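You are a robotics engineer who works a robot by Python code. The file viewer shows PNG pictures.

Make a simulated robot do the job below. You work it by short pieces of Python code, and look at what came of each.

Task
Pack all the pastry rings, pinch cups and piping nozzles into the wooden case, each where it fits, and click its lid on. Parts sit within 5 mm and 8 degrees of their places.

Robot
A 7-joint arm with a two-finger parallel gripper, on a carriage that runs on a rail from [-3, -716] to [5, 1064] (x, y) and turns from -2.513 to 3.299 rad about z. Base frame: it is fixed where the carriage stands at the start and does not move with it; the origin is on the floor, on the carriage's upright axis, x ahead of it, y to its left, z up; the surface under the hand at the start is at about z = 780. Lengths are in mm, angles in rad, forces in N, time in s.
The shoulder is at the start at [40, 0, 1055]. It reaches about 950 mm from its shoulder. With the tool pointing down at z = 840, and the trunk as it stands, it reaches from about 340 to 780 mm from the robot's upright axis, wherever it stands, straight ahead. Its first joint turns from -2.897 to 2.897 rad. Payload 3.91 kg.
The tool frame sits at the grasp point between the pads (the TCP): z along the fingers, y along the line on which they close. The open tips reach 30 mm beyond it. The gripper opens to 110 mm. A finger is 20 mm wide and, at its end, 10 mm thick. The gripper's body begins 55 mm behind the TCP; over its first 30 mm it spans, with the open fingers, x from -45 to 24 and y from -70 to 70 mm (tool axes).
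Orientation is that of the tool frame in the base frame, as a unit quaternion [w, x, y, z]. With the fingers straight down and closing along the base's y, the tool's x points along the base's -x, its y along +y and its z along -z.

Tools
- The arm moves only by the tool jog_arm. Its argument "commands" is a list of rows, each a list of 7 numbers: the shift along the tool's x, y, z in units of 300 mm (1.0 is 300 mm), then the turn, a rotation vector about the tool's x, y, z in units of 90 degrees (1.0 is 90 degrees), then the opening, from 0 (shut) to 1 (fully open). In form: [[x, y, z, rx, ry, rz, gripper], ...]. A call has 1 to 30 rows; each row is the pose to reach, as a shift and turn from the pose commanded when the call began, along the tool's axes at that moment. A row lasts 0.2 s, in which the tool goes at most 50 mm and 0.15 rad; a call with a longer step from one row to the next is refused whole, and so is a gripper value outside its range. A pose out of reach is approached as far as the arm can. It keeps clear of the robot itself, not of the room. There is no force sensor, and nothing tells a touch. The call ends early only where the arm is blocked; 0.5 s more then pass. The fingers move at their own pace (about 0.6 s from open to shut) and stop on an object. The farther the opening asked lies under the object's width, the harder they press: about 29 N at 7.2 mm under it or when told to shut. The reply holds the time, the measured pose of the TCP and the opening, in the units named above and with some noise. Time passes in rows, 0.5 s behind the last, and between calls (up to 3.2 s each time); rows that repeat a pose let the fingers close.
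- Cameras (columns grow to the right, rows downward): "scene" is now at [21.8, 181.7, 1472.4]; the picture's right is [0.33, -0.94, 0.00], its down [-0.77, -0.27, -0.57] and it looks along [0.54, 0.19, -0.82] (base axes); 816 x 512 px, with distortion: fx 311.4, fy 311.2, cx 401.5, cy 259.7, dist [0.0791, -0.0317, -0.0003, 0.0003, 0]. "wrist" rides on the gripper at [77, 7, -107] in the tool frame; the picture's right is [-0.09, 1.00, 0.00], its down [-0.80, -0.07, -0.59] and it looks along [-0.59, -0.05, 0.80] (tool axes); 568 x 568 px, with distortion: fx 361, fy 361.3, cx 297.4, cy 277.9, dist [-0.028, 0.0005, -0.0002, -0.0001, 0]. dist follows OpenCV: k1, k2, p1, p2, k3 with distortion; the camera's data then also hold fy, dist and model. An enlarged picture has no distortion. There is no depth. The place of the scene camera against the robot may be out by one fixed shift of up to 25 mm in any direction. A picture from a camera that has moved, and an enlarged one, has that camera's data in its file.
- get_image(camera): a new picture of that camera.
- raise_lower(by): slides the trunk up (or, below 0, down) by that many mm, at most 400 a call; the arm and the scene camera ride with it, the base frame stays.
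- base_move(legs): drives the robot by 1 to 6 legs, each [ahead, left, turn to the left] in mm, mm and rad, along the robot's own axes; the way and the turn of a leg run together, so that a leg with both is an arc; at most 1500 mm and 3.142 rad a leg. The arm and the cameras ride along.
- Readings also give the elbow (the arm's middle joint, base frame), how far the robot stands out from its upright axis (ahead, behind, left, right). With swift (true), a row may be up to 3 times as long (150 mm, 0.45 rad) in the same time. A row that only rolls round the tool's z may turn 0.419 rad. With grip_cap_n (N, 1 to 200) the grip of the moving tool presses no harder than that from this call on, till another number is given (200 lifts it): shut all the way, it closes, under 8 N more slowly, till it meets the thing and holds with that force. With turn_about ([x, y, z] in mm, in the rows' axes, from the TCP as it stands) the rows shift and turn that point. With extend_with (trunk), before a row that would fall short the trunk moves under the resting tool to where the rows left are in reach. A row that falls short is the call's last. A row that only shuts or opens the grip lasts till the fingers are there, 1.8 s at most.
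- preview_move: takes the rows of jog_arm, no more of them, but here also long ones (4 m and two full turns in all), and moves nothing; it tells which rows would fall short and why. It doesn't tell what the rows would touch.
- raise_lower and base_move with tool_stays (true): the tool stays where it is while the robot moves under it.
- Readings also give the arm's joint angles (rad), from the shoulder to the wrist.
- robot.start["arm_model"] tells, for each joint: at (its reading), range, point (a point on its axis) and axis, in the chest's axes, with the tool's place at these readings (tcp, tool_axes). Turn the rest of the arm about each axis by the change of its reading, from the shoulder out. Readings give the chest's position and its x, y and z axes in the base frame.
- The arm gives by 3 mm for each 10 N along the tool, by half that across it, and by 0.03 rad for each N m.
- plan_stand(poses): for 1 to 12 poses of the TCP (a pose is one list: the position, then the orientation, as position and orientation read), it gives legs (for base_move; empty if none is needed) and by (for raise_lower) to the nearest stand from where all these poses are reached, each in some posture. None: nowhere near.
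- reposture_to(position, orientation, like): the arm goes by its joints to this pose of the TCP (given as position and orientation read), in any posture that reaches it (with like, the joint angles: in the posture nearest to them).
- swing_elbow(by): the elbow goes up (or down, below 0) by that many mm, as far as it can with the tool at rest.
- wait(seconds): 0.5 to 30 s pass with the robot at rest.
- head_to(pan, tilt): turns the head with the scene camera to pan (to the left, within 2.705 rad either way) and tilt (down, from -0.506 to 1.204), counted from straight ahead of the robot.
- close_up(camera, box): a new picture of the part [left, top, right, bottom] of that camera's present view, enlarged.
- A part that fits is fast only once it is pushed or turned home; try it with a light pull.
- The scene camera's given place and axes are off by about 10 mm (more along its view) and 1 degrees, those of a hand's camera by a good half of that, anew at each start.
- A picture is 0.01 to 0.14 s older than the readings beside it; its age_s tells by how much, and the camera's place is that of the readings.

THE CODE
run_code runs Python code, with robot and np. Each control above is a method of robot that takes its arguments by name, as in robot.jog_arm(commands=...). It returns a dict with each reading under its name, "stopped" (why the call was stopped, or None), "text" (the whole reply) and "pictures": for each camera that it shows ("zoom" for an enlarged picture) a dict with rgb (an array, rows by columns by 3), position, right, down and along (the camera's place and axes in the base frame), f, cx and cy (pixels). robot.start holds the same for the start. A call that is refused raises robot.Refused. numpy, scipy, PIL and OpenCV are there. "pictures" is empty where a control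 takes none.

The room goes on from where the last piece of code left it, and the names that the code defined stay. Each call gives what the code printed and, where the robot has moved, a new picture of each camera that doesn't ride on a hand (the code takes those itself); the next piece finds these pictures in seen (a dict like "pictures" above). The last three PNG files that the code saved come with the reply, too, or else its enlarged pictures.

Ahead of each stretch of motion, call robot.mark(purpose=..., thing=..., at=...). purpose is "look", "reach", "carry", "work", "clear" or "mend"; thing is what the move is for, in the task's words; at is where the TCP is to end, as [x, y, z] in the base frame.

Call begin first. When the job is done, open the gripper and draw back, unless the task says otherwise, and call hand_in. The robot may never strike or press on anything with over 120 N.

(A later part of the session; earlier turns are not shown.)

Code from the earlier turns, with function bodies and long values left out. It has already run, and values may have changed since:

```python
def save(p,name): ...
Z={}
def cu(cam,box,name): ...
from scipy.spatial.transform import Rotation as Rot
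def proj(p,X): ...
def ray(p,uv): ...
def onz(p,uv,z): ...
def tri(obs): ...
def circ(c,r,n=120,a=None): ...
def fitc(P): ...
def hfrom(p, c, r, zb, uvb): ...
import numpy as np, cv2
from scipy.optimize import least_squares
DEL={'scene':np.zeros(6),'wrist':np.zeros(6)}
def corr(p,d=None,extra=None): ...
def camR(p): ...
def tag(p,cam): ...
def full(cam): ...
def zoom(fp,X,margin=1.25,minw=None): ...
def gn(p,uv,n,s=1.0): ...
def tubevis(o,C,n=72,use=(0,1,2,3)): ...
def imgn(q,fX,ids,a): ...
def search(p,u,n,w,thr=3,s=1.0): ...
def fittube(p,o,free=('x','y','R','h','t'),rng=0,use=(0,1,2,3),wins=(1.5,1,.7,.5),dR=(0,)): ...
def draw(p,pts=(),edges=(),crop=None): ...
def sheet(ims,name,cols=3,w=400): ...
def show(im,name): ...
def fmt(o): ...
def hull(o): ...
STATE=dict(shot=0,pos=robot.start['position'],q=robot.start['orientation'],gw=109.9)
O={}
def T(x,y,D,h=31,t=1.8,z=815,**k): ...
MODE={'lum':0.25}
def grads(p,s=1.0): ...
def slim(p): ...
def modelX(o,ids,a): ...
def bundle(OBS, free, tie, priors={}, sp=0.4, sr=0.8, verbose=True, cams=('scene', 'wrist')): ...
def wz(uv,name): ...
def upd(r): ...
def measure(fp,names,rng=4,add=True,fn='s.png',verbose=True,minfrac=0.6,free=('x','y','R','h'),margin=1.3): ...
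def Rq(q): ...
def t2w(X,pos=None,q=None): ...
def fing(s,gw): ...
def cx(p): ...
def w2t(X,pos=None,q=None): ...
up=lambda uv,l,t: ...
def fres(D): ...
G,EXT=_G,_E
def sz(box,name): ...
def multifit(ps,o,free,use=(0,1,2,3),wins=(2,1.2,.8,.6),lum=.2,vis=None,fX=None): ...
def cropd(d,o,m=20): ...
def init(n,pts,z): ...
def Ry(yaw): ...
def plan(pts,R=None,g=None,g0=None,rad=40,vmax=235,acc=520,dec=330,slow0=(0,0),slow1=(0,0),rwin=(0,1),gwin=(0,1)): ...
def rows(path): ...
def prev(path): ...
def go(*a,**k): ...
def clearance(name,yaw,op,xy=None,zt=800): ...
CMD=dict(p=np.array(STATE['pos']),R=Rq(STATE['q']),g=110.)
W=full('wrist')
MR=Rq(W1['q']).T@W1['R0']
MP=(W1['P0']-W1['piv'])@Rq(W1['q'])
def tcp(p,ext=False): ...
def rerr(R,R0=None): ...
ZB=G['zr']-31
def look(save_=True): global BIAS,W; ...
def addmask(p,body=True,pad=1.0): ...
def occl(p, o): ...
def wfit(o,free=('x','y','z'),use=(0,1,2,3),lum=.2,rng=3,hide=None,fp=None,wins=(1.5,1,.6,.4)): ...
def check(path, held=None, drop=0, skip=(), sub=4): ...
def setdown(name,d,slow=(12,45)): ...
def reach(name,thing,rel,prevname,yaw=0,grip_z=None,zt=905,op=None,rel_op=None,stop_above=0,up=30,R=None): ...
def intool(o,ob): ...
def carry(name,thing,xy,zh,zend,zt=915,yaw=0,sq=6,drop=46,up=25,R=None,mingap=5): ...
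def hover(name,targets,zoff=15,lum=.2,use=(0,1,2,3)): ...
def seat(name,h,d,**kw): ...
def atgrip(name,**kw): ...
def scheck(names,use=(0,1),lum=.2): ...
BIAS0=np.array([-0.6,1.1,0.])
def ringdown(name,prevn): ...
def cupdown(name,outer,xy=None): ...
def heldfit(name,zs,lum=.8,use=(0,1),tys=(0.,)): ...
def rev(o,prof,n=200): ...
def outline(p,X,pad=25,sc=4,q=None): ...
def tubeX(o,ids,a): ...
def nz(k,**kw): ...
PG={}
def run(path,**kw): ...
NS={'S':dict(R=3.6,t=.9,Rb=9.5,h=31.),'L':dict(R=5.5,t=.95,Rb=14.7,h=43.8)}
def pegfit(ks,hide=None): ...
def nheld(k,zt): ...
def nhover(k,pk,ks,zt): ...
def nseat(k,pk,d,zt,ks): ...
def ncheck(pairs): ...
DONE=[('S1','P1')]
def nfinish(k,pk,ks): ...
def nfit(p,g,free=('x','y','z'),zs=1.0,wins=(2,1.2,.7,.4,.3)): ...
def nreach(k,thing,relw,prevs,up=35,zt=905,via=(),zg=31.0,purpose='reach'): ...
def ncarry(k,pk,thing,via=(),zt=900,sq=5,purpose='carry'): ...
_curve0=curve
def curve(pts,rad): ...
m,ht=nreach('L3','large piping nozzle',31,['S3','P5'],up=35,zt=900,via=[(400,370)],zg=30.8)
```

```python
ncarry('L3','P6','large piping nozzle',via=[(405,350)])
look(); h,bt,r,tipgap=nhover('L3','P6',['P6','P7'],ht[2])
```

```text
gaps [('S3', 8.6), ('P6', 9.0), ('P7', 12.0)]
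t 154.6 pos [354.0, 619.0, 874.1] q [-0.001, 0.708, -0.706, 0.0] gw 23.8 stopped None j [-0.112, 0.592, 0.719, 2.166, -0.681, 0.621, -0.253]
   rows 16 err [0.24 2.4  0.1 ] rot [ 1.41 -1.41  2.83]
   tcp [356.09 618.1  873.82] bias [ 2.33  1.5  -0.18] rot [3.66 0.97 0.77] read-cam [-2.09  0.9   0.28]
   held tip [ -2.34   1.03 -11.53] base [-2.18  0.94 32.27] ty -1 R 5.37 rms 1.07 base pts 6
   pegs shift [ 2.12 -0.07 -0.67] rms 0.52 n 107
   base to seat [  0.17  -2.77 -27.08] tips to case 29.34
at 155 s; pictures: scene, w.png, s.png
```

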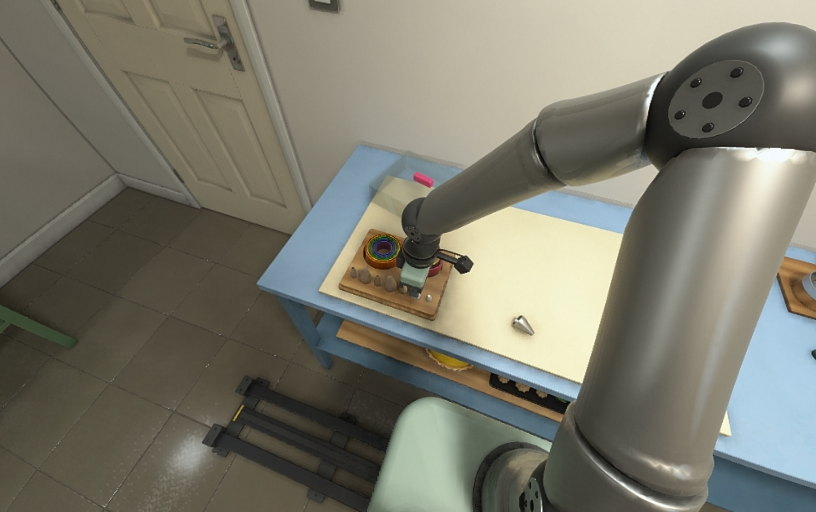

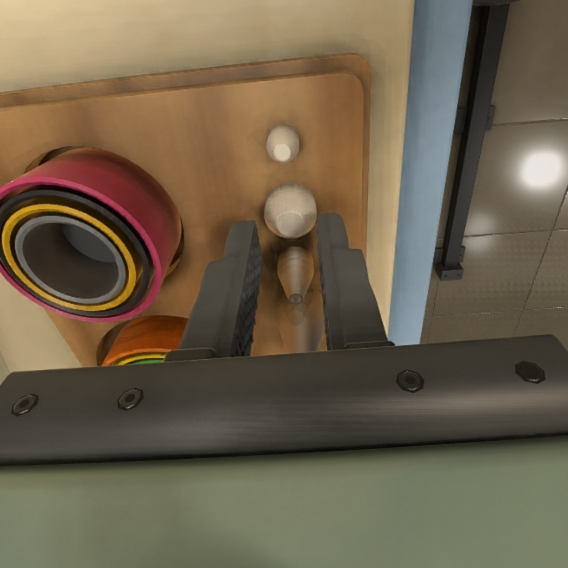

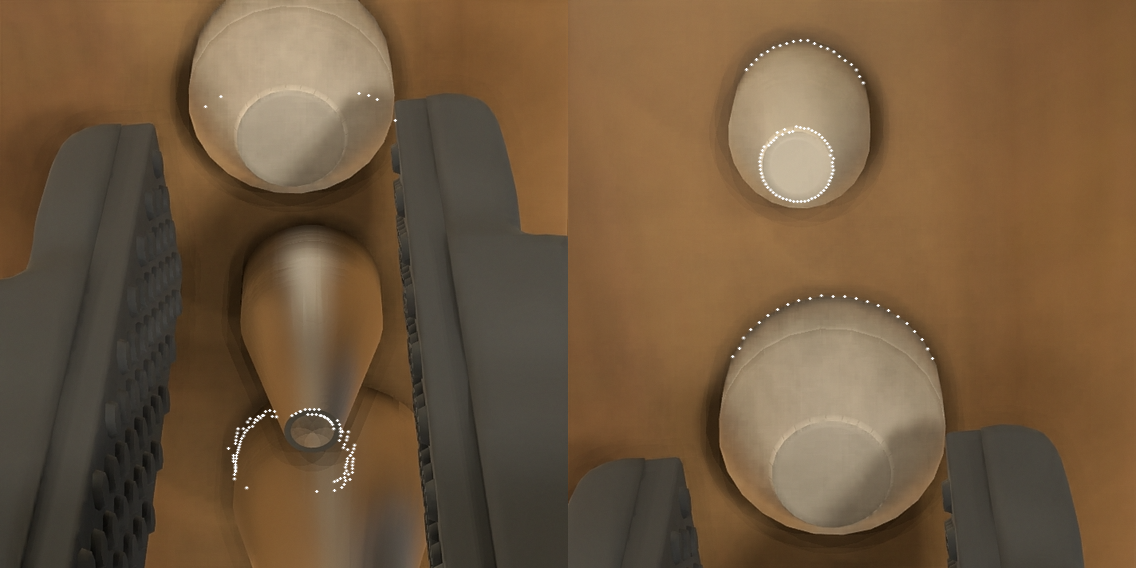

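```python
S=full('scene'); p=tag(robot.close_up(camera='scene',box=[456,283,592,368])['pictures']['zoom'],'scene'); Z['L3b']=p
show(cv2.resize(p['rgb'][155:355,308:508].astype('uint8'),None,fx=4,fy=4,interpolation=cv2.INTER_CUBIC),'c.png'); print(onz(corr(S),(523,325),ZB+12))
print(STATE['r']['text'])
```

```text
[370.98 367.42 806.01]
time_s: 154.6
position: [354.0, 619.0, 874.1]
orientation: [-0.001, 0.708, -0.706, 0.0]
grip_width: 23.8
joint angles: [-0.112, 0.592, 0.719, 2.166, -0.681, 0.621, -0.253]
elbow: [275.6, 400.2, 1354.2]
joints allow a turn about the tool's z of: [4.887, -3.142]
trunk travel left (down, up): [-500.0, 90.0]
robot x, y, heading: [4.0, 348.3, -0.001]
stands out: [408.0, 209.0, 928.0, 1273.0]
chest position: [2.6, 346.5, 1055.7]
chest axes: [[1.0, -0.0008, 0.0], [0.0008, 1.0, -0.0001], [0.0, 0.0001, 1.0]]
head pan, tilt: [0.34, 0.965]
at 155 s; pictures: c.png
```

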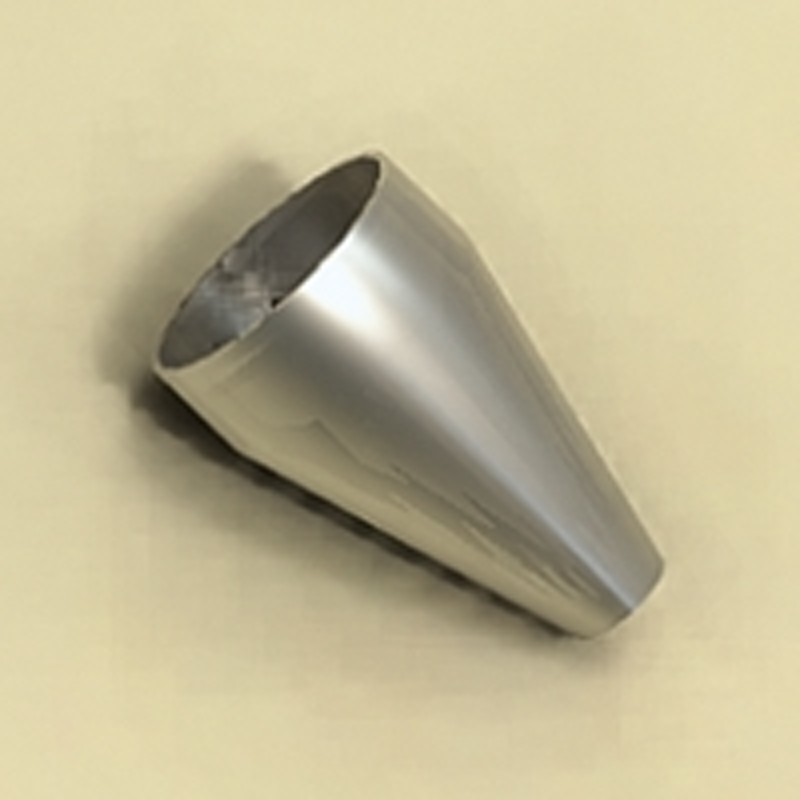

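```python
def axis(az,el): return np.array([np.cos(el)*np.cos(az),np.cos(el)*np.sin(az),np.sin(el)])
def npts(B,a,prof,n=90):
    e1=np.cross(a,[0,0,1.]) if abs(a[2])<.9 else np.cross(a,[1.,0,0]); e1/=np.linalg.norm(e1); e2=np.cross(a,e1); t=np.linspace(0,2*np.pi,n,endpoint=False)
    return np.concatenate([B+a*s+r*(np.outer(np.cos(t),e1)+np.outer(np.sin(t),e2)) for r,s in prof])
PROF=[(14.85,0),(14.85,10),(5.37,43.8)]
def lying(x,y,az,sk=10.):
    dl=np.arctan((14.85-5.37)/(43.8-sk)); return np.array([x,y,ZB+14.85*np.cos(dl)+sk*np.sin(dl)]),axis(az,-dl)
def silres(q,X,uv):
    H=cv2.convexHull(proj(q,X).astype(np.float64).astype(np.float32))[:,0].astype(float); u=proj(q,X); idx=cv2.convexHull(u.astype(np.float32),returnPoints=False)[:,0]; H=u[idx]
    d=np.roll(H,-1,0)-H; L=np.linalg.norm(d,axis=1); n=np.c_[d[:,1],-d[:,0]]/L[:,None]; n*=np.sign(((H-H.mean(0))*n).sum(1))[:,None]
    return (np.asarray(uv)@n.T-(H*n).sum(1)).max(1)
uv=(np.array([(378,150),(300,180),(220,258),(155,362),(195,410),(238,453),(400,542),(580,637),(632,615),(665,570),(570,405),(474,242),(428,195)])+.5)/4-.5+[308,155]
q=corr(p)
def f(x):
    B,a=lying(*x); return silres(q,npts(B,a,[(14.85,0),(14.85,x[3]),(5.37,43.8)]),uv)
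s=least_squares(f,[380,385,np.radians(-125),10.]); print(s.x,np.degrees(s.x[2]),s.fun)
LB,LA=lying(*s.x); print(LB,LA); SK=s.x[3]; LAZ=s.x[2]
show(outline(p,npts(LB,LA,[(14.85,0),(14.85,SK),(5.37,43.8)]),q=q,sc=5),'c.png')
AM=robot.start['arm_model']
def fk(j,chest):
    R=np.eye(3); t=np.zeros(3); P=[]
    for i in range(7):
        pt=R@np.array(AM['point'][i])+t; ax=R@np.array(AM['axis'][i]); P.append(pt+chest)
        E=Rot.from_rotvec(ax/np.linalg.norm(ax)*(j[i]-AM['at'][i])).as_matrix(); R=E@R; t=E@(t-pt)+pt
    return R@np.array(AM['tcp'])+t+chest,R@np.array(AM['tool_axes']).T,np.array(P)
pp,RR,PP=fk(STATE['r']['joint angles'],np.array(STATE['r']['chest position'])); print(pp,rerr(RR),PP)
```

```text
[376.49 382.1   -1.96  11.05] -112.05538979113686 [ 0.51  1.19 -0.22 -0.43  0.04  0.43  0.32  0.07  0.56  0.35 -0.44 -0.14  0.37]
[376.49 382.1  811.35] [-0.36 -0.89 -0.28]
[353.86 618.42 874.53] [0.91 0.96 5.13] [[  42.6   346.5   895.7 ]
 [  42.6   346.5  1055.7 ]
 [ 105.88  353.65 1150.3 ]
 [ 273.99  397.55 1355.15]
 [ 319.29  479.94 1278.6 ]
 [ 354.06  618.21 1079.52]
 [ 353.97  618.25 1009.52]]
at 155 s; pictures: c.png
```

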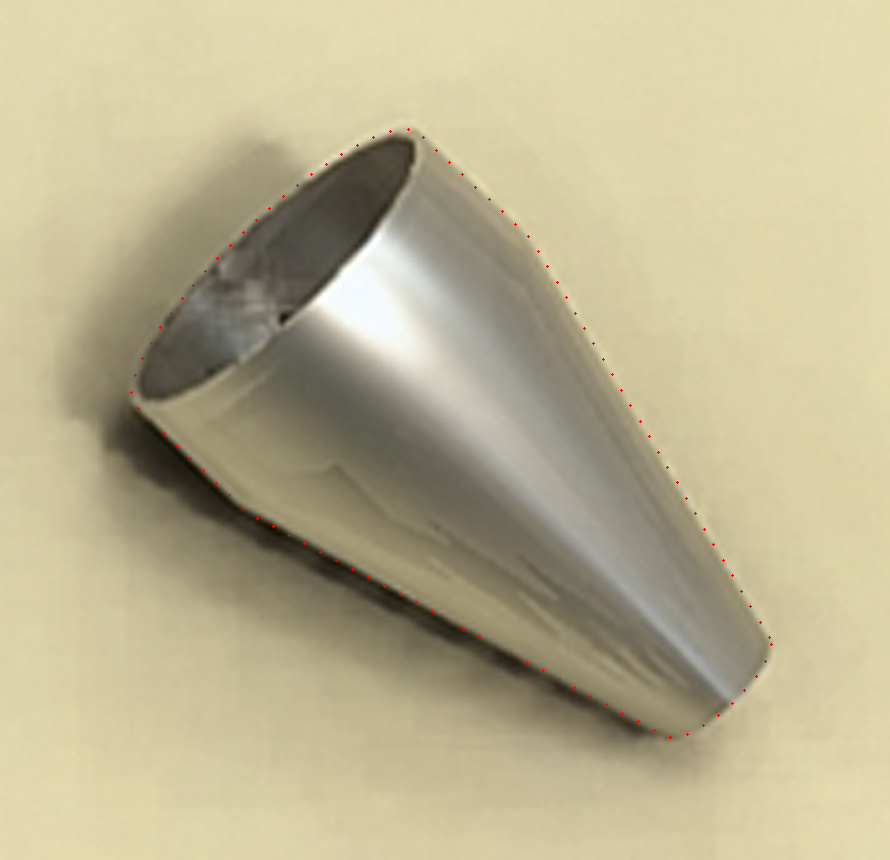

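```python
Rw=MR@Rot.from_rotvec(DEL['wrist'][3:]/1000).as_matrix(); Cw=MP+MR@DEL['wrist'][:3]; print(Cw,Rw)
def boxpts(lo,hi,n=12):
    P=[]; c=[lo,hi]
    for ax in range(3):
        o=[i for i in range(3) if i!=ax]
        for a in(0,1):
            for b in(0,1):
                X=np.zeros((n,3)); X[:,ax]=np.linspace(lo[ax],hi[ax],n); X[:,o[0]]=c[a][o[0]]; X[:,o[1]]=c[b][o[1]]; P.append(X)
    return np.concatenate(P)
def cambox(lo,hi): return boxpts(lo,hi)@Rw.T+Cw
CB=cambox([-21,-21,-36],[21,21,0]); BODY=boxpts([-45,-70,-85],[24,70,-55])
X=t2w(np.r_[CB,BODY,[[0,0,-205],[0,0,30]]]); pn=zoom(S,X,1.15); Z['hand']=pn
im1=draw(pn,pts=[t2w(CB),t2w(BODY)])
pb=Z['b']; im2=draw(pb,pts=[t2w(CB,pb['piv'],pb['q']),t2w(BODY,pb['piv'],pb['q'])])
show(im1,'s.png'); show(im2,'c.png')
```

```text
[  76.47   10.21 -104.02] [[-0.09 -0.8  -0.59]
 [ 1.   -0.08 -0.05]
 [-0.01 -0.59  0.81]]
at 155 s; pictures: s.png, c.png
```

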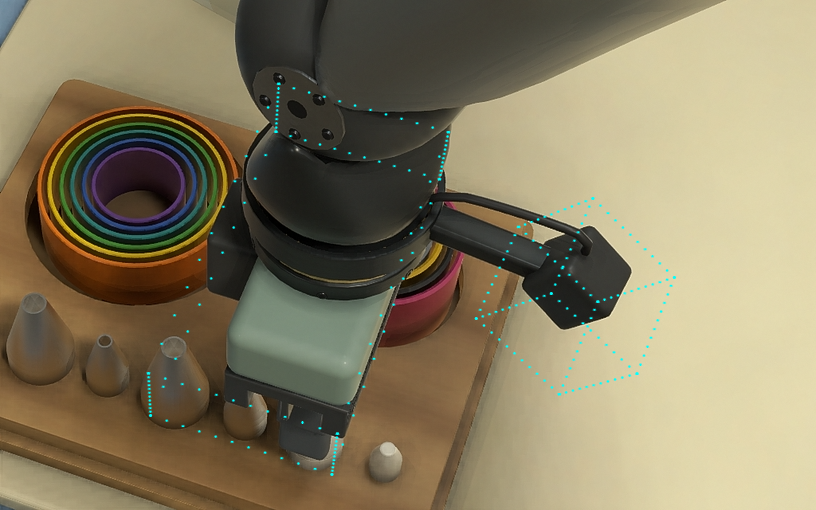

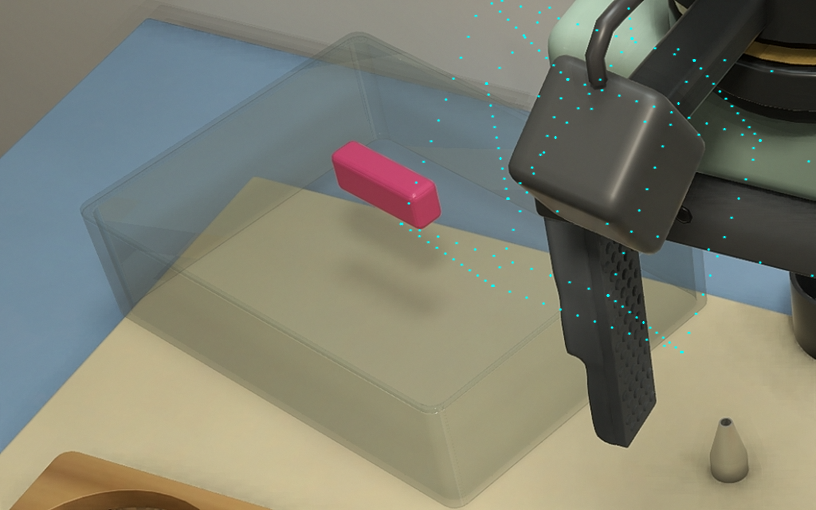

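```python
def slant(az,tilt,camup):
    # fingers point along azimuth az, tilted from straight down
    u=np.array([np.cos(az),np.sin(az),0]); f=u*np.sin(tilt)+[0,0,-np.cos(tilt)]; x=(u*np.cos(tilt)+[0,0,np.sin(tilt)])*(1 if camup else -1)
    return np.c_[x,np.cross(f,x),f]
Rp=slant(LAZ+np.pi,np.radians(50),False); mid=LB+5.5*LA; Tp=mid-23*Rp[:,2]
a_t=Rp.T@LA; phi=np.arccos(-a_t[2]); print('a in tool',a_t,np.degrees(phi),Tp)
Rq6=slant(np.pi/2,phi,True); print(Rq6@a_t)
T6=np.array([PG['P6']['x'],PG['P6']['y'],G['zc']+8+5.5])-23*Rq6[:,2]; print(T6)
HAND=np.r_[cambox([-16,-16,-28],[16,16,0]),boxpts([-26,-70,-110],[26,70,-55]),boxpts([-45,-30,-110],[-20,30,-55]),boxpts([-10,-40,-55],[10,40,30])]
for R_,T_ in((Rp,Tp),(Rq6,T6)):
    H=HAND@R_.T+T_; n=144; print([ (H[i*n:(i+1)*n][H[i*n:(i+1)*n,2].argmin()]).round(0).tolist() for i in range(4)])
c=CMD['p']; Th=Tp-BIAS0-35*Rp[:,2]+[0,0,12]
pathA=plan([[c[0],c[1],900],[455,480,905],[Th[0]+10,Th[1],895],Th],R=Rp,g=46,rad=[(20,40),(110,110),(50,30)],rwin=(40,-30),gwin=(40,-60))
print(len(pathA),prev(pathA))
def ik(path,j,chest):
    J=[]; j=np.array(j,float)
    for p,R,g in path:
        for it in range(40):
            pp,RR,PP=fk(j,chest); e=np.r_[(p-pp)/300,Rot.from_matrix(R@RR.T).as_rotvec()]
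            if np.abs(e).max()<1e-4: break
            Jm=np.zeros((6,7))
            for i in range(7):
                dj=j.copy(); dj[i]+=1e-4; p2,R2,_=fk(dj,chest); Jm[:,i]=np.r_[(p2-pp)/300,Rot.from_matrix(R2@RR.T).as_rotvec()]/1e-4
            j=j+Jm.T@np.linalg.solve(Jm@Jm.T+1e-3*np.eye(6),e*min(1,.08/np.abs(e).max()))
        J.append(j.copy())
    return np.array(J)
chest=np.array(STATE['r']['chest position']); J=ik(pathA,STATE['r']['joint angles'],chest); print(J[::2]); print(fk(J[-1],chest)[2])
```

```text
a in tool [ 0.83 -0.   -0.56] 56.14166850821576 [367.89 360.87 824.6 ]
[-0. -0.  1.]
[353.16 598.6  841.44]
[[323.0, 238.0, 816.0], [411.0, 280.0, 840.0], [385.0, 322.0, 875.0], [411.0, 361.0, 798.0]]
[[378.0, 539.0, 956.0], [283.0, 538.0, 850.0], [323.0, 528.0, 835.0], [313.0, 618.0, 816.0]]
12 every row is in reach
[[-0.09  0.57  0.74  2.17 -0.66  0.64 -0.27]
 [ 0.18  0.52  0.81  2.2  -0.58  0.57 -0.49]
 [ 0.6   0.58  0.96  2.27 -0.49  0.37 -0.75]
 [ 1.05  0.76  1.15  2.38 -0.46  0.26 -0.97]
 [ 1.47  1.04  1.24  2.48 -0.51  0.29 -1.16]
 [ 1.59  1.16  1.16  2.49 -0.57  0.31 -1.27]]
[[  42.6   346.5   895.7 ]
 [  42.6   346.5  1055.7 ]
 [  41.39  241.75 1100.76]
 [  72.58   -9.21 1191.3 ]
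 [ 163.55   36.4  1125.38]
 [ 299.44  189.34  990.83]
 [ 319.55  239.06  945.84]]
at 155 s; pictures: scene
```

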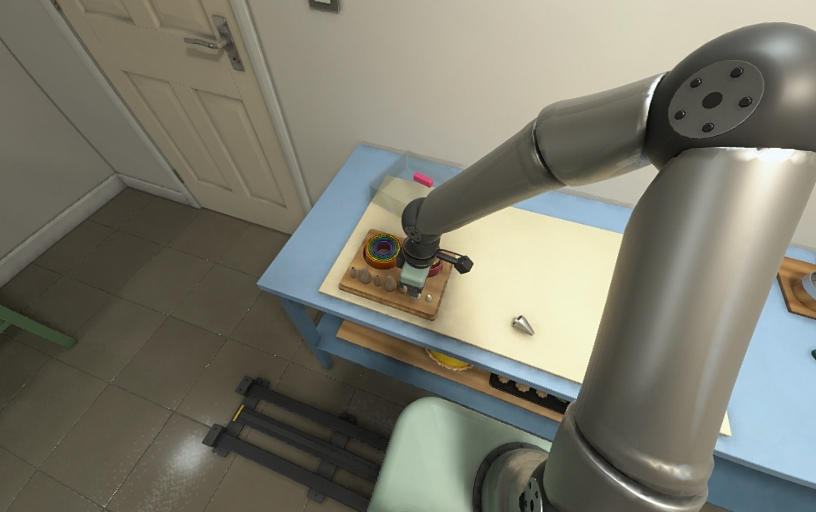

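```python
def RZ(a): return Rot.from_rotvec([0,0,a]).as_matrix()
az0=LAZ+np.pi
def Rroll(u,az0=az0,t0=np.radians(50),t1=phi): return slant(az0+(np.pi/2-az0)*u,t0+(t1-t0)*u,False)@RZ(np.pi*u)
print(np.abs(Rroll(1)-Rq6).max())
seq=pathA+[(Tp,Rp,46),(Tp+[10,0,50],Rp,46),(np.array([400,390,890.]),Rroll(.25),46),(np.array([420,450,900.]),Rroll(.5),46),(np.array([400,520,905.]),Rroll(.75),46),(T6+[0,0,40],Rroll(1),46),(T6,Rroll(1),46),(T6+[0,-10,60],Rroll(1),46)]
t=prev(seq); print(t)
if 'every row' in t:
    robot.mark(purpose='mend',thing='fallen large piping nozzle',at=[float(v) for v in Tp])
    for k in [k for k in O if k=='L3']: O[k].update(x=370.,y=366.,z=826.,R=28.)
    check(pathA,skip=('L3',)); run(pathA); pos,R=look()
    X=npts(LB,LA,[(14.85,0),(14.85,SK),(5.37,43.8)]); pw=zoom(W,X,1.3); show(outline(pw,X,q=corr(pw),sc=1,pad=60),'s.png')
```

```text
1.224646799147353e-16
every row is in reach
   gaps [('P6', 14.1), ('S3', 16.4), ('P7', 21.1)]
t 157.6 pos [358.0, 336.1, 860.3] q [0.349, -0.508, 0.751, 0.237] gw 45.8 stopped None j [1.576, 1.155, 1.133, 2.494, -0.565, 0.295, -1.292]
   rows 12 err [-0.42  1.18  1.2 ] rot [-1.04  1.92  4.26]
   tcp [358.76 335.69 856.91] bias [ 0.34  0.77 -2.19] rot [-0.58  4.59  2.65] read-cam [-0.76  0.41  3.39]
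at 158 s; pictures: scene, w.png, s.png
```

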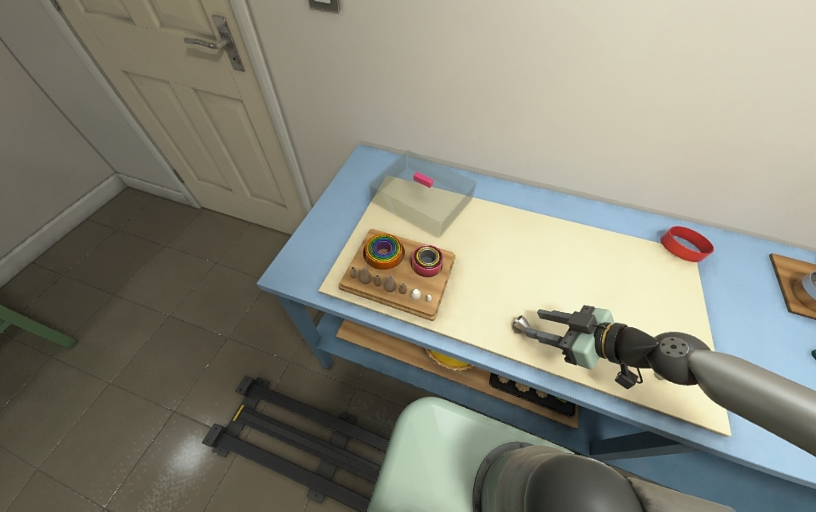

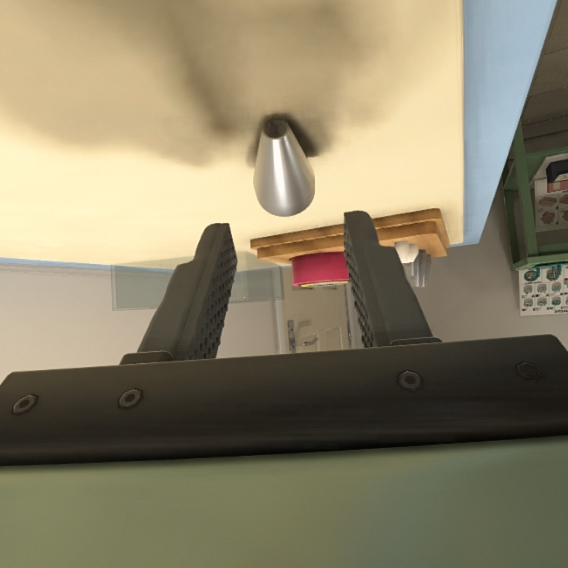

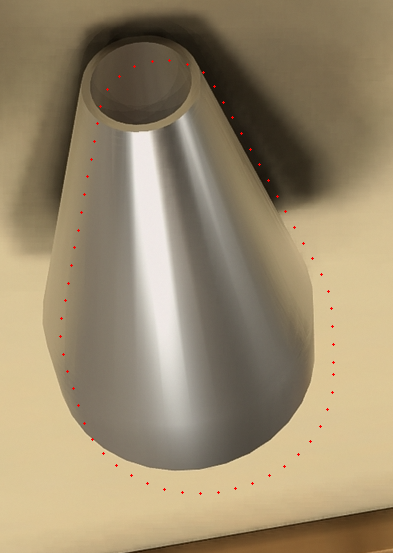

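```python
PROF=[(14.85,0),(14.85,SK),(5.37,43.8)]
qw=corr(pw); lo=np.maximum(proj(qw,X).min(0)-60,0).astype(int)
uvw=np.array([(141,36),(83,72),(192,52),(62,198),(43,318),(62,398),(110,453),(180,470),(250,453),(292,418),(313,365),(311,288),(255,172)])+lo
def f(x): return np.r_[silres(qw,npts(LB+x[:3],axis(LAZ+x[3],np.arcsin(LA[2])),PROF),uvw),x[:3]/2]
s=least_squares(f,np.zeros(4)); print(s.x,np.degrees(s.x[3]),s.fun)
Bn=LB+s.x[:3]; An=axis(LAZ+s.x[3],np.arcsin(LA[2])); pos,R=tcp(pw)
need=(Bn+5.5*An-23*R[:,2])-pos; print('move',need,'nominal',Tp-BIAS0-CMD['p'],'in tool',need@R,An@R)
S=full('scene'); ps=zoom(S,X,1.2); show(outline(ps,X,q=corr(ps),sc=3,pad=70),'c.png')
show(outline(pw,npts(Bn,An,PROF),q=qw,sc=1,pad=60),'s.png')
```

```text
[ 2.18 -0.32 -2.86 -0.02] -0.8771899473727142 [-0.87  1.65  1.71 -1.34 -1.27  1.39  0.18 -1.01 -0.08  0.58  0.3  -0.36 -1.53  1.09 -0.16 -1.43]
move [ 11.35  24.88 -35.13] nominal [ 10.07  24.85 -34.5 ] in tool [ 9.25 -1.39 43.52] [ 0.83  0.02 -0.56]
at 158 s; pictures: c.png, s.png
```

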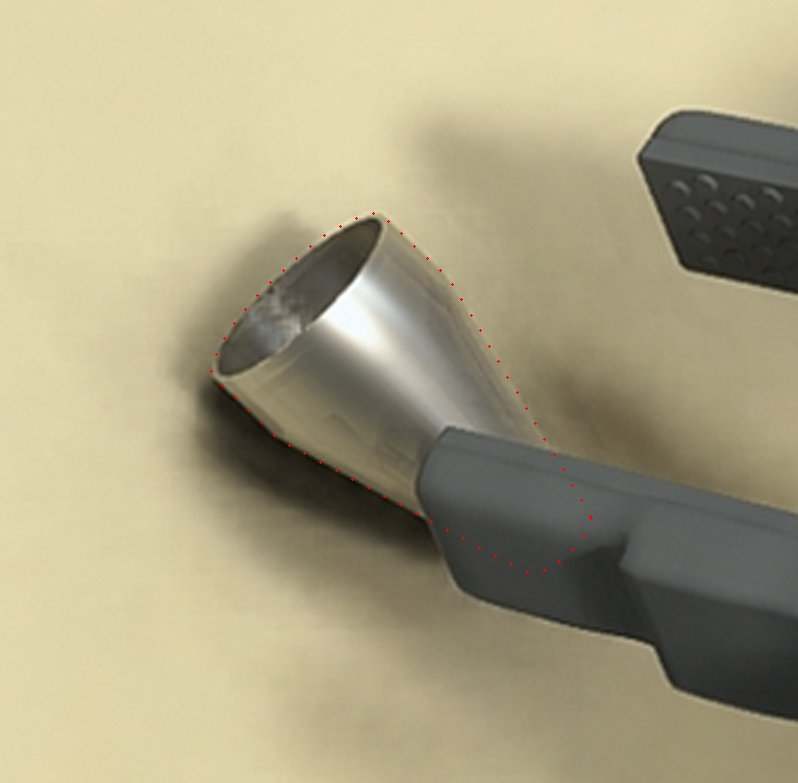

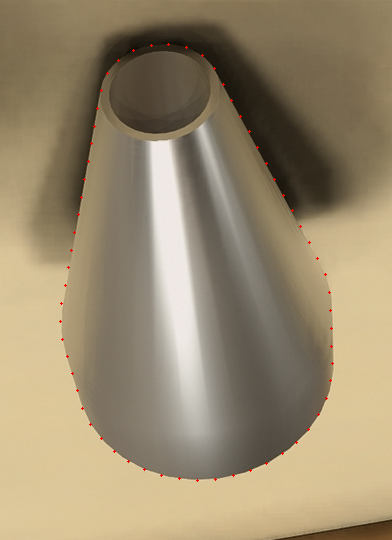

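```python
az1=az0+s.x[3]; Rp=slant(az1,np.radians(50),False)
go([CMD['p']+[11.2,24.9,-34.9]],R=Rp,slow1=(15,60))
def heldsil(Bt,At,fn='s.png',tiltfree=True,p=None):
    # fit the held nozzle (tool frame) by its outline and tip ring
    pos,R=tcp(W); p=zoom(W,npts(Bt,At,PROF)@R.T+pos,1.35) if p is None else p; pos,R=tcp(p); q=corr(p); MODE['lum']=1.
    def model(x):
        A=Rot.from_rotvec(x[3:6]).apply(At); return Bt+5.5*At+x[:3]-5.5*A,A
    x=np.zeros(6); ppm=q['f']/140
    for w in(2.5,1.5,.9,.5,.3):
        B,A=model(x); X=npts(B,A,PROF+[(4.6,43.8)],90); U=proj(q,X@R.T+pos); idx=cv2.convexHull(U[:270].astype(np.float32),returnPoints=False)[:,0]
        I=[];J=[];Tt=[]
        for i,j in zip(idx,np.roll(idx,-1)):
            L=np.linalg.norm(U[i]-U[j])
            for t in np.arange(0,1,min(1,8/L)): I.append(i);J.append(j);Tt.append(t)
        for b in(180,270):
            for i in range(0,90,2): I.append(b+i);J.append(b+(i+1)%90);Tt.append(0)
        I,J,Tt=np.array(I),np.array(J),np.array(Tt)[:,None]; u=U[I]*(1-Tt)+U[J]*Tt; d=U[J]-U[I]; n=np.c_[d[:,1],-d[:,0]]/np.linalg.norm(d,axis=1)[:,None]
        e,ok=search(p,u,n,w*ppm,thr=1.5)
        def f(x):
            V=proj(q,npts(*model(x),PROF+[(4.6,43.8)],90)@R.T+pos); return np.r_[((V[I]*(1-Tt)+V[J]*Tt-e)*n).sum(1)[ok],x[:3]*.5,x[3:]*10]
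        s=least_squares(f,x,loss='cauchy',f_scale=max(.25*w*ppm,.6)); x=s.x
    MODE['lum']=.2; slim(p); B,A=model(x); good=(np.abs(s.fun[:-6])<1.5)
    print('   base',B,'mid',B+5.5*A,'axis',A.round(3).tolist(),'frac',round(good.sum()/len(ok),2)); show(draw(p,edges=[e[ok][good]]),fn); return B,A,p
look(); B0,A0,p0=heldsil(np.array([0,0,23.])-5.5*a_t,a_t,'c.png')
if np.abs(B0+5.5*A0-[0,0,23]).max()<2.5:
    run([(CMD['p'],CMD['R'],0.)],grip_cap_n=7)
    look(); B1,A1,p1=heldsil(B0*[1,0,1],A0)
```

```text
t 158.8 pos [370.0, 360.5, 824.3] q [0.352, -0.501, 0.755, 0.235] gw 45.8 stopped None j [1.417, 1.18, 1.002, 2.478, -0.602, 0.136, -1.269]
   rows 4 err [0.38 0.68 0.1 ] rot [2.02 1.48 2.17]
   tcp [370.7  359.5  823.21] bias [ 1.08 -0.33 -0.99] rot [1.71 3.94 1.64] read-cam [-0.7   1.    1.09]
   base [-3.85  0.7  26.66] mid [ 0.7   0.69 23.57] axis [0.828, -0.002, -0.561] frac 0.97
t 160.6 pos [369.9, 360.4, 824.4] q [0.352, -0.501, 0.755, 0.235] gw 30.7 stopped None j [1.417, 1.18, 1.002, 2.478, -0.602, 0.136, -1.269]
   rows 1 err [0.28 0.58 0.2 ] rot [2.02 1.48 2.17]
   tcp [370.61 359.49 823.3 ] bias [ 1.   -0.33 -0.9 ] rot [1.53 3.86 1.53] read-cam [-0.71  0.91  1.1 ]
   base [-3.9  -0.04 26.36] mid [ 0.68  0.   23.3 ] axis [0.831, 0.007, -0.556] frac 0.94
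at 161 s; pictures: scene, c.png, w.png, s.png
```

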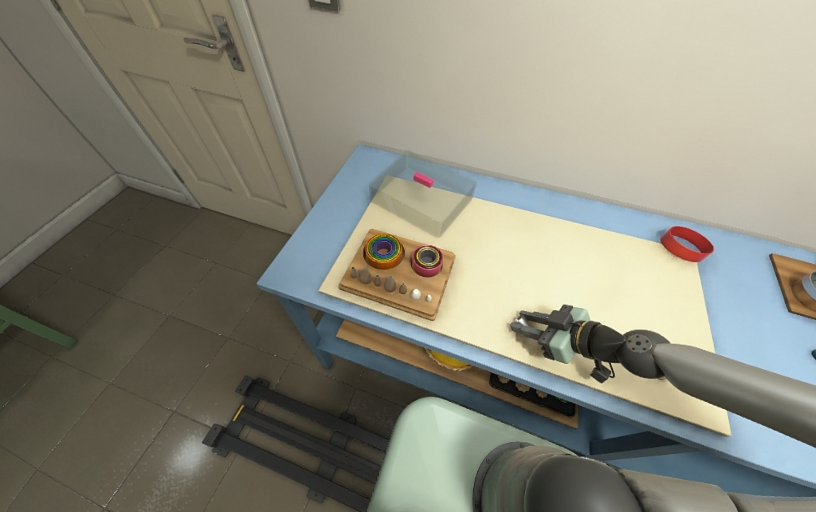

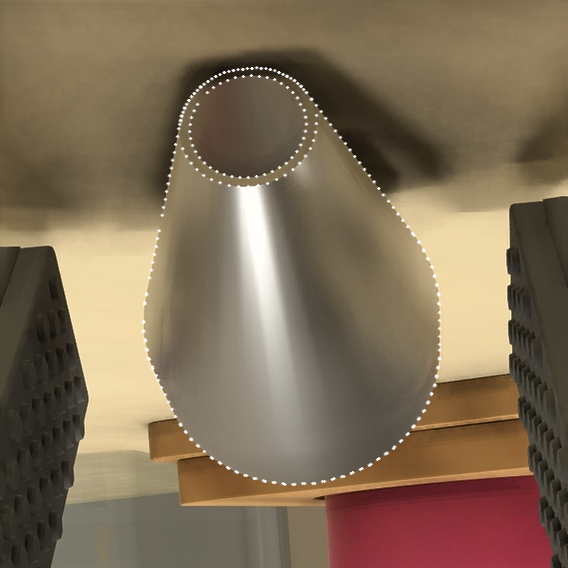

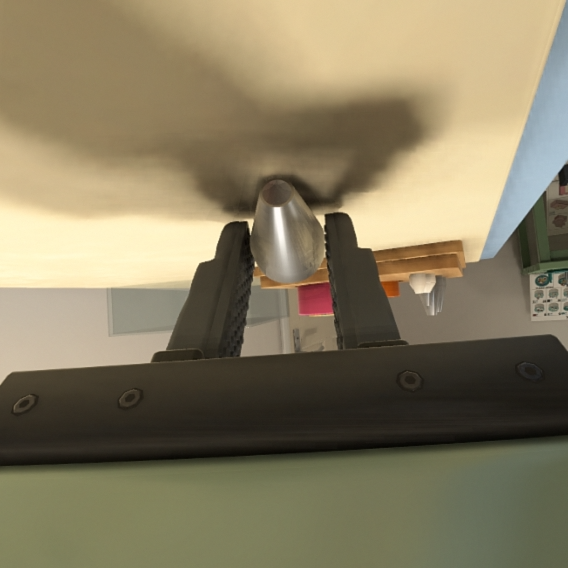

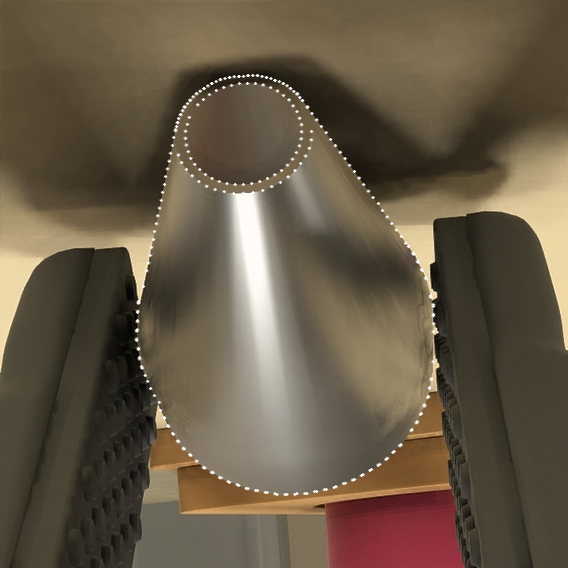

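```python
robot.mark(purpose='mend',thing='fallen large piping nozzle',at=[float(v) for v in T6])
go([CMD['p']+[5,0,30]],slow0=(8,60))
look(); B2,A2,p2=heldsil(B1,A1,'c.png')
upd(robot.wait(seconds=1.5)); look(); B3,A3,p3=heldsil(B2,A2)
```

```text
t 161.6 pos [373.8, 361.1, 855.1] q [0.352, -0.501, 0.755, 0.235] gw 30.7 stopped None j [1.456, 1.134, 1.101, 2.489, -0.557, 0.19, -1.232]
   rows 3 err [-0.82  1.28  0.9 ] rot [2.02 1.48 2.17]
   tcp [376.38 359.9  853.09] bias [ 1.76  0.08 -1.11] rot [1.33 3.61 1.82] read-cam [-2.58  1.2   2.01]
   base [-3.96 -0.06 26.47] mid [ 0.62 -0.02 23.42] axis [0.832, 0.008, -0.555] frac 0.98
t 163.1 pos [373.9, 361.0, 854.9] q [0.352, -0.501, 0.755, 0.235] gw 30.7 stopped None j [1.456, 1.136, 1.101, 2.487, -0.557, 0.19, -1.234]
   tcp [376.48 359.92 852.92] bias [ 1.86  0.09 -1.28] rot [2.05 2.8  1.93] read-cam [-2.58  1.08  1.98]
   base [-3.95 -0.06 26.47] mid [ 0.62 -0.02 23.41] axis [0.832, 0.008, -0.555] frac 0.98
at 163 s; pictures: scene, c.png, w.png, s.png
```

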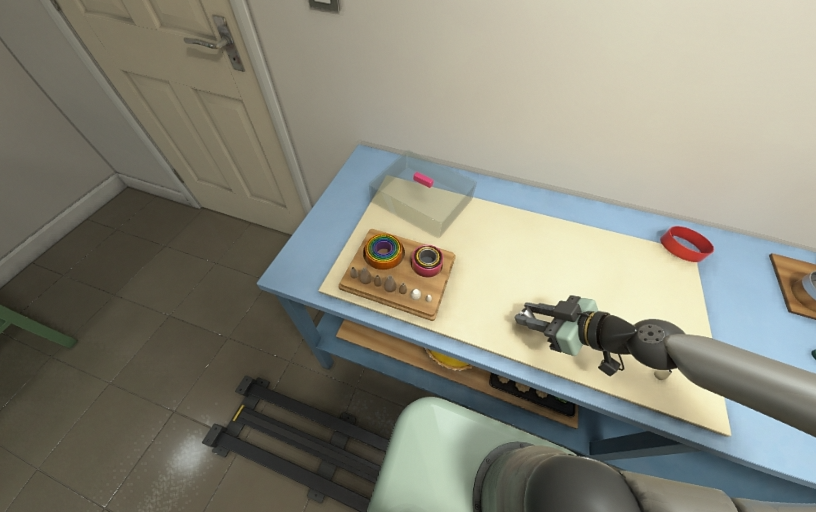

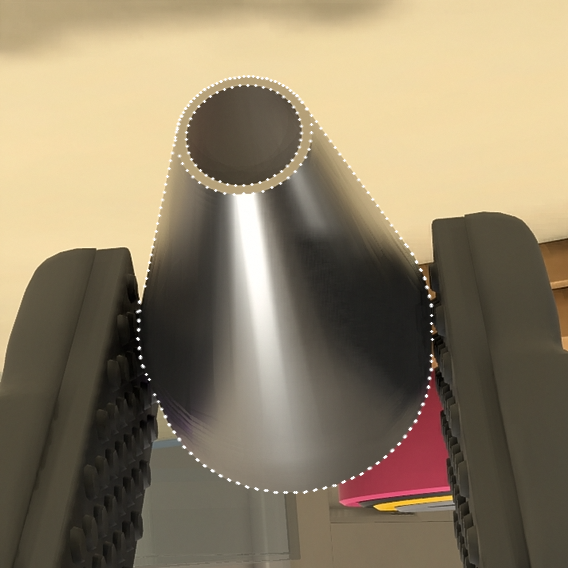

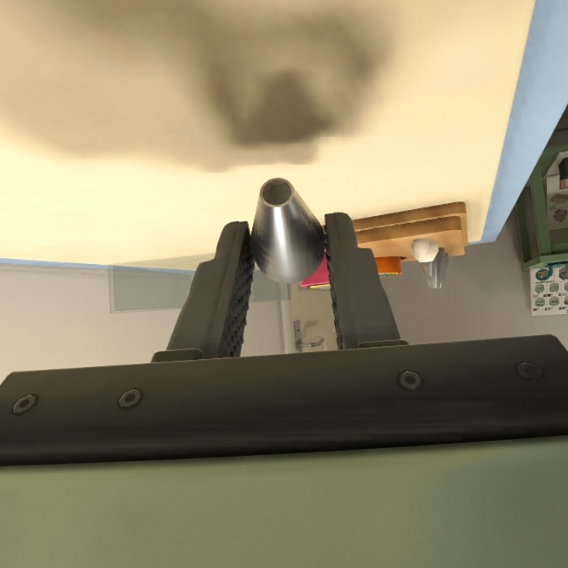

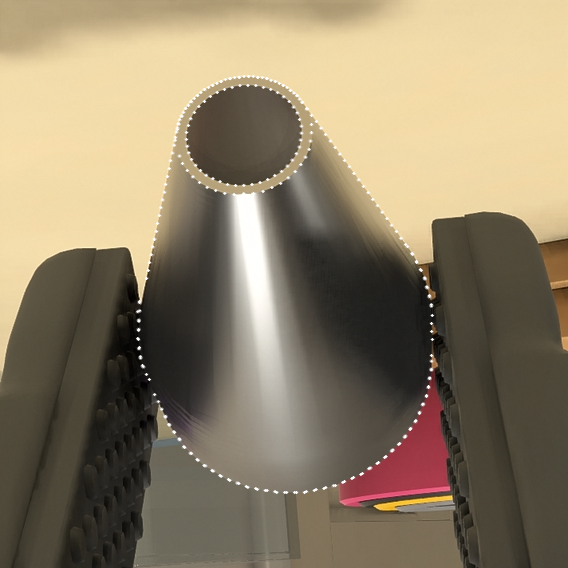

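```python
phi=np.arccos(-A3[2]); Rf=Rroll(1,az1,t1=phi); print(Rf@A3)
Th6=np.array([PG['P6']['x'],PG['P6']['y'],843.])-Rf@B3-BIAS0
P,sarc=curve([CMD['p'],[420,385,885],[405,520,900],[Th6[0],Th6[1]-8,895],Th6],[(45,70),(70,50),(45,18)])
N=30; tt=np.arange(1,N+1)/N
def trap(t,a=.12):
    t=np.clip(t,0,1); v=1/(1-a); return np.where(t<a,.5*v*t*t/a,np.where(t>1-a,1-.5*v*(1-t)**2/a,v*(t-a/2)))
us=trap(tt/(29/30),.1); ss=trap(tt,.25)*sarc[-1]
pathB=[(np.array([np.interp(x,sarc,P[:,i]) for i in range(3)]),Rroll(u,az1,t1=phi),0.) for x,u in zip(ss,us)]
Rs=[CMD['R']]+[r_[1] for r_ in pathB]; print(max(Rot.from_matrix(a.T@b).magnitude() for a,b in zip(Rs[:-1],Rs[1:])))
def handgap(path,extra=None,skip=(),gw=32):
    Hh=np.r_[HAND[:432],boxpts([-10,gw/2,-55],[10,gw/2+12,30]),boxpts([-10,-gw/2-12,-55],[10,-gw/2,30])]
    if extra is not None: Hh=np.r_[Hh,extra]
    best={}
    for p_,R_,g_ in path:
        H=Hh@R_.T+p_; best['board']=min(best.get('board',1e9),H[:,2].min()-ZB)
        k=(H[:,0]>318)&(H[:,0]<525)&(H[:,1]>552)&(H[:,1]<812)
        if k.any(): best['case']=min(best.get('case',1e9),H[k,2].min()-G['zc'])
        for n,o in O.items():
            if n in skip or n in('W1','W2'): continue
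            dh=np.hypot(H[:,0]-o['x'],H[:,1]-o['y'])-o['R']; dz=H[:,2]-o['z']; e=np.where((dh>0)|(dz>0),np.hypot(np.maximum(dh,0),np.maximum(dz,0)),np.maximum(dh,dz)).min()
            best[n]=min(best.get(n,1e9),e)
    s_=sorted(best.items(),key=lambda kv:kv[1])[:6]; print('   gaps',[(k,round(float(v),1)) for k,v in s_]); return s_[0][1]
g=handgap(pathB,npts(B3,A3,PROF,24),skip=('L3',)); print(prev(pathB)); 
print(ik(pathB,STATE['r']['joint angles'],np.array(STATE['r']['chest position']))[::3])
```

```text
[ 0.01 -0.    1.  ]
0.11253629595161303
   gaps [('P6', 3.7), ('S3', 8.7), ('P7', 13.3), ('P5', 14.5), ('case', 20.9), ('pink', 28.3)]
every row is in reach
[[ 1.46  1.14  1.1   2.49 -0.55  0.19 -1.23]
 [ 1.42  1.13  1.11  2.46 -0.4   0.22 -1.07]
 [ 1.34  1.09  1.13  2.41 -0.21  0.25 -0.85]
 [ 1.23  1.05  1.14  2.39 -0.01  0.23 -0.62]
 [ 1.12  1.02  1.13  2.4   0.19  0.19 -0.4 ]
 [ 1.02  1.02  1.14  2.41  0.38  0.14 -0.2 ]
 [ 0.93  1.03  1.15  2.43  0.57  0.09  0.  ]
 [ 0.86  1.08  1.17  2.45  0.76  0.01  0.18]
 [ 0.81  1.2   1.18  2.46  0.91 -0.08  0.34]
 [ 0.78  1.25  1.14  2.43  1.02 -0.07  0.45]]
at 163 s; pictures: scene
```

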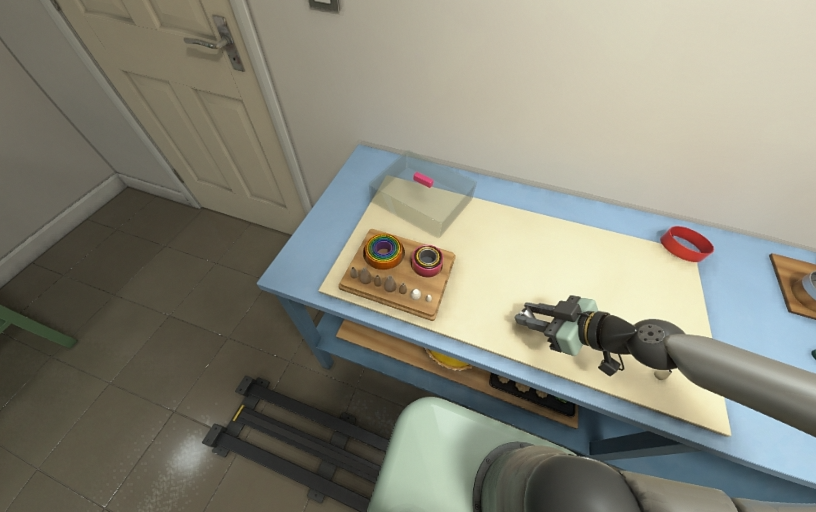

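```python
run(pathB); pos,R=look(); B4,A4,p4=heldsil(B3,A3,'c.png')
t,ob2=pegfit(['P6','P7'],hide=dict(zip('xyz',pos+R@(B4+43.8*A4)),**NS['L'])); g=PG['P6']
tt_,Rt=intool(dict(x=g['x']+t[0],y=g['y']+t[1],z=g['z']-g['h']+t[2]),ob2); r=Rt@(tt_-B4); print('base to seat',r,'axis',Rt@A4); show(ob2['im'],'s.png')
```

```text
t 169.4 pos [353.8, 598.3, 862.0] q [-0.333, 0.625, 0.623, 0.332] gw 30.1 stopped None j [0.768, 1.248, 1.133, 2.421, 1.009, -0.07, 0.478]
   rows 30 err [-0.02  1.52  1.02] rot [-2.87  2.58 -1.83]
   tcp [354.54 599.47 862.89] bias [0.72 2.68 1.91] rot [-4.63  6.27 -1.21] read-cam [-0.74 -1.17 -0.89]
   base [-3.59 -0.01 26.67] mid [ 0.99  0.02 23.62] axis [0.832, 0.006, -0.554] frac 0.92
   pegs shift [0.62 1.68 3.22] rms 0.71 n 103
base to seat [ -0.66  -0.19 -26.63] axis [0.01 0.01 1.  ]
at 169 s; pictures: scene, w.png, c.png, s.png
```

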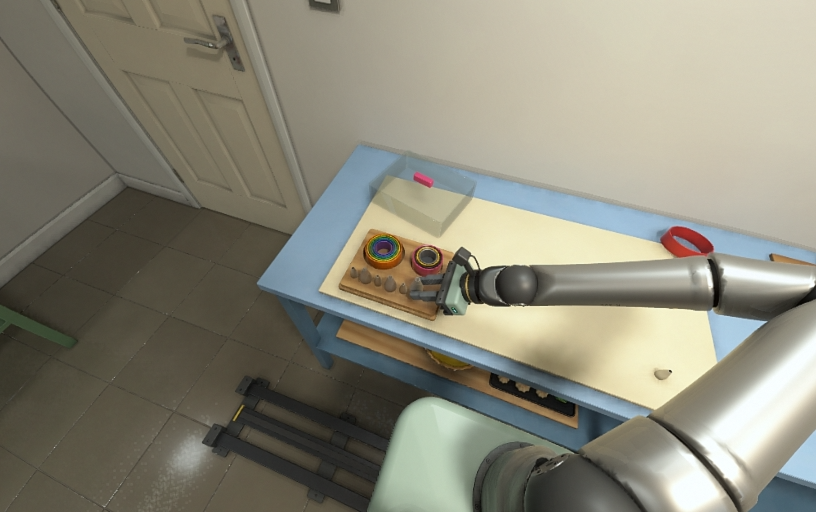

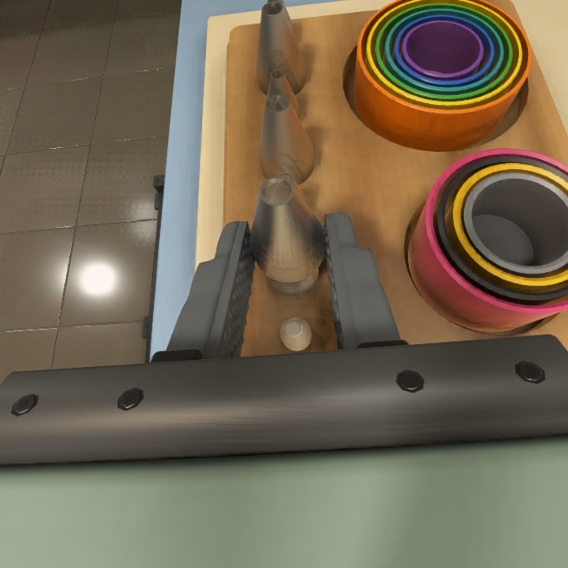

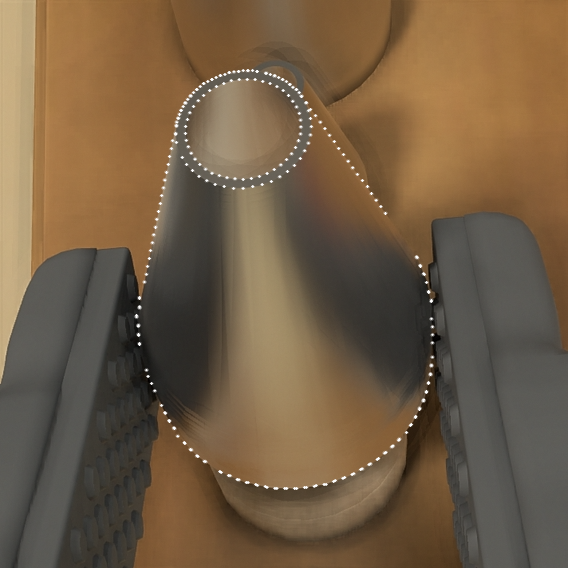

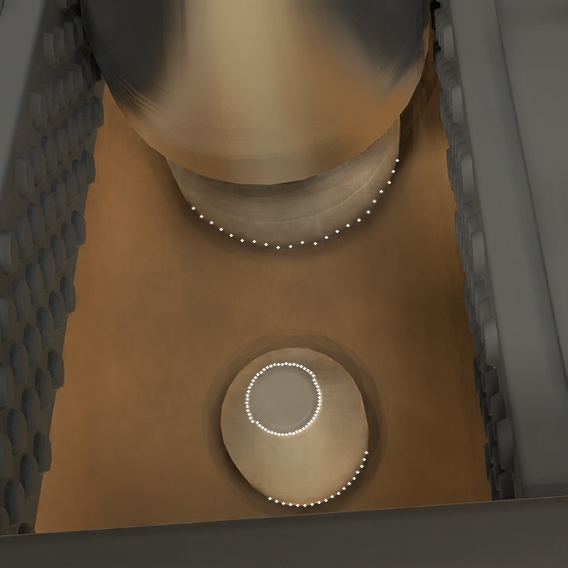

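```python
setdown('L3',np.array([-.6,0,-18.5]),slow=(20,40)); look(False); B5,A5,p5=heldsil(B4,A4,'s.png')
assert np.abs(B5-B4).max()<2.5
robot.mark(purpose='clear',thing='large piping nozzle',at=[float(v) for v in CMD['p']+[15,-70,80]])
c=CMD['p']; CMD['g']=30.
pathC=plan([c+[0,-35,28],c+[15,-70,80]],g0=43,rad=25,slow0=(12,70))
O['L3'].update(x=PG['P6']['x'],y=PG['P6']['y'],z=G['zc']+43.8,R=15.); DONE.append(('L3','P6'))
handgap(pathC,skip=('L3','P6'),gw=43); run(pathC); look(); ncheck(DONE)
```

```text
t 170.4 pos [354.4, 599.0, 843.6] q [-0.334, 0.624, 0.624, 0.332] gw 30.1 stopped None j [0.768, 1.318, 1.108, 2.407, 0.969, -0.103, 0.456]
   rows 3 err [1.18 2.22 1.12] rot [-1.62  2.49  1.33]
   tcp [354.75 599.22 843.63] bias [1.54 2.44 1.14] rot [-3.47  3.38 -2.49] read-cam [-0.35 -0.22 -0.03]
   base [-3.63 -0.01 26.68] mid [ 0.95  0.03 23.63] axis [0.833, 0.006, -0.553] frac 0.97
   gaps [('case', 2.4), ('P7', 13.9), ('S3', 21.5), ('P5', 22.8), ('board', 23.5), ('pink', 24.2)]
t 172.4 pos [368.4, 527.0, 922.6] q [-0.334, 0.624, 0.623, 0.333] gw 43.2 stopped None j [0.873, 0.789, 1.03, 2.438, 0.969, 0.4, 0.634]
   rows 7 err [0.18 0.22 0.12] rot [ 0.3   1.91 -0.58]
   tcp [367.73 527.78 923.9 ] bias [-0.49  1.    1.42] rot [-6.12  3.15 -1.39] read-cam [ 0.67 -0.78 -1.3 ]
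  scene tip S1 [0.66 1.02] 0.52
  scene tip L1 [-0.35  0.69] 0.63
  scene tip S2 [-0.07  0.8 ] 0.57
  scene tip L2 [-0.59  0.52] 0.78
  scene tip S3 [ 0.22 -0.14] 0.72
  scene tip L3 [-0.65  0.25] 0.76
at 172 s; pictures: scene, s.png, w.png, c.png
```

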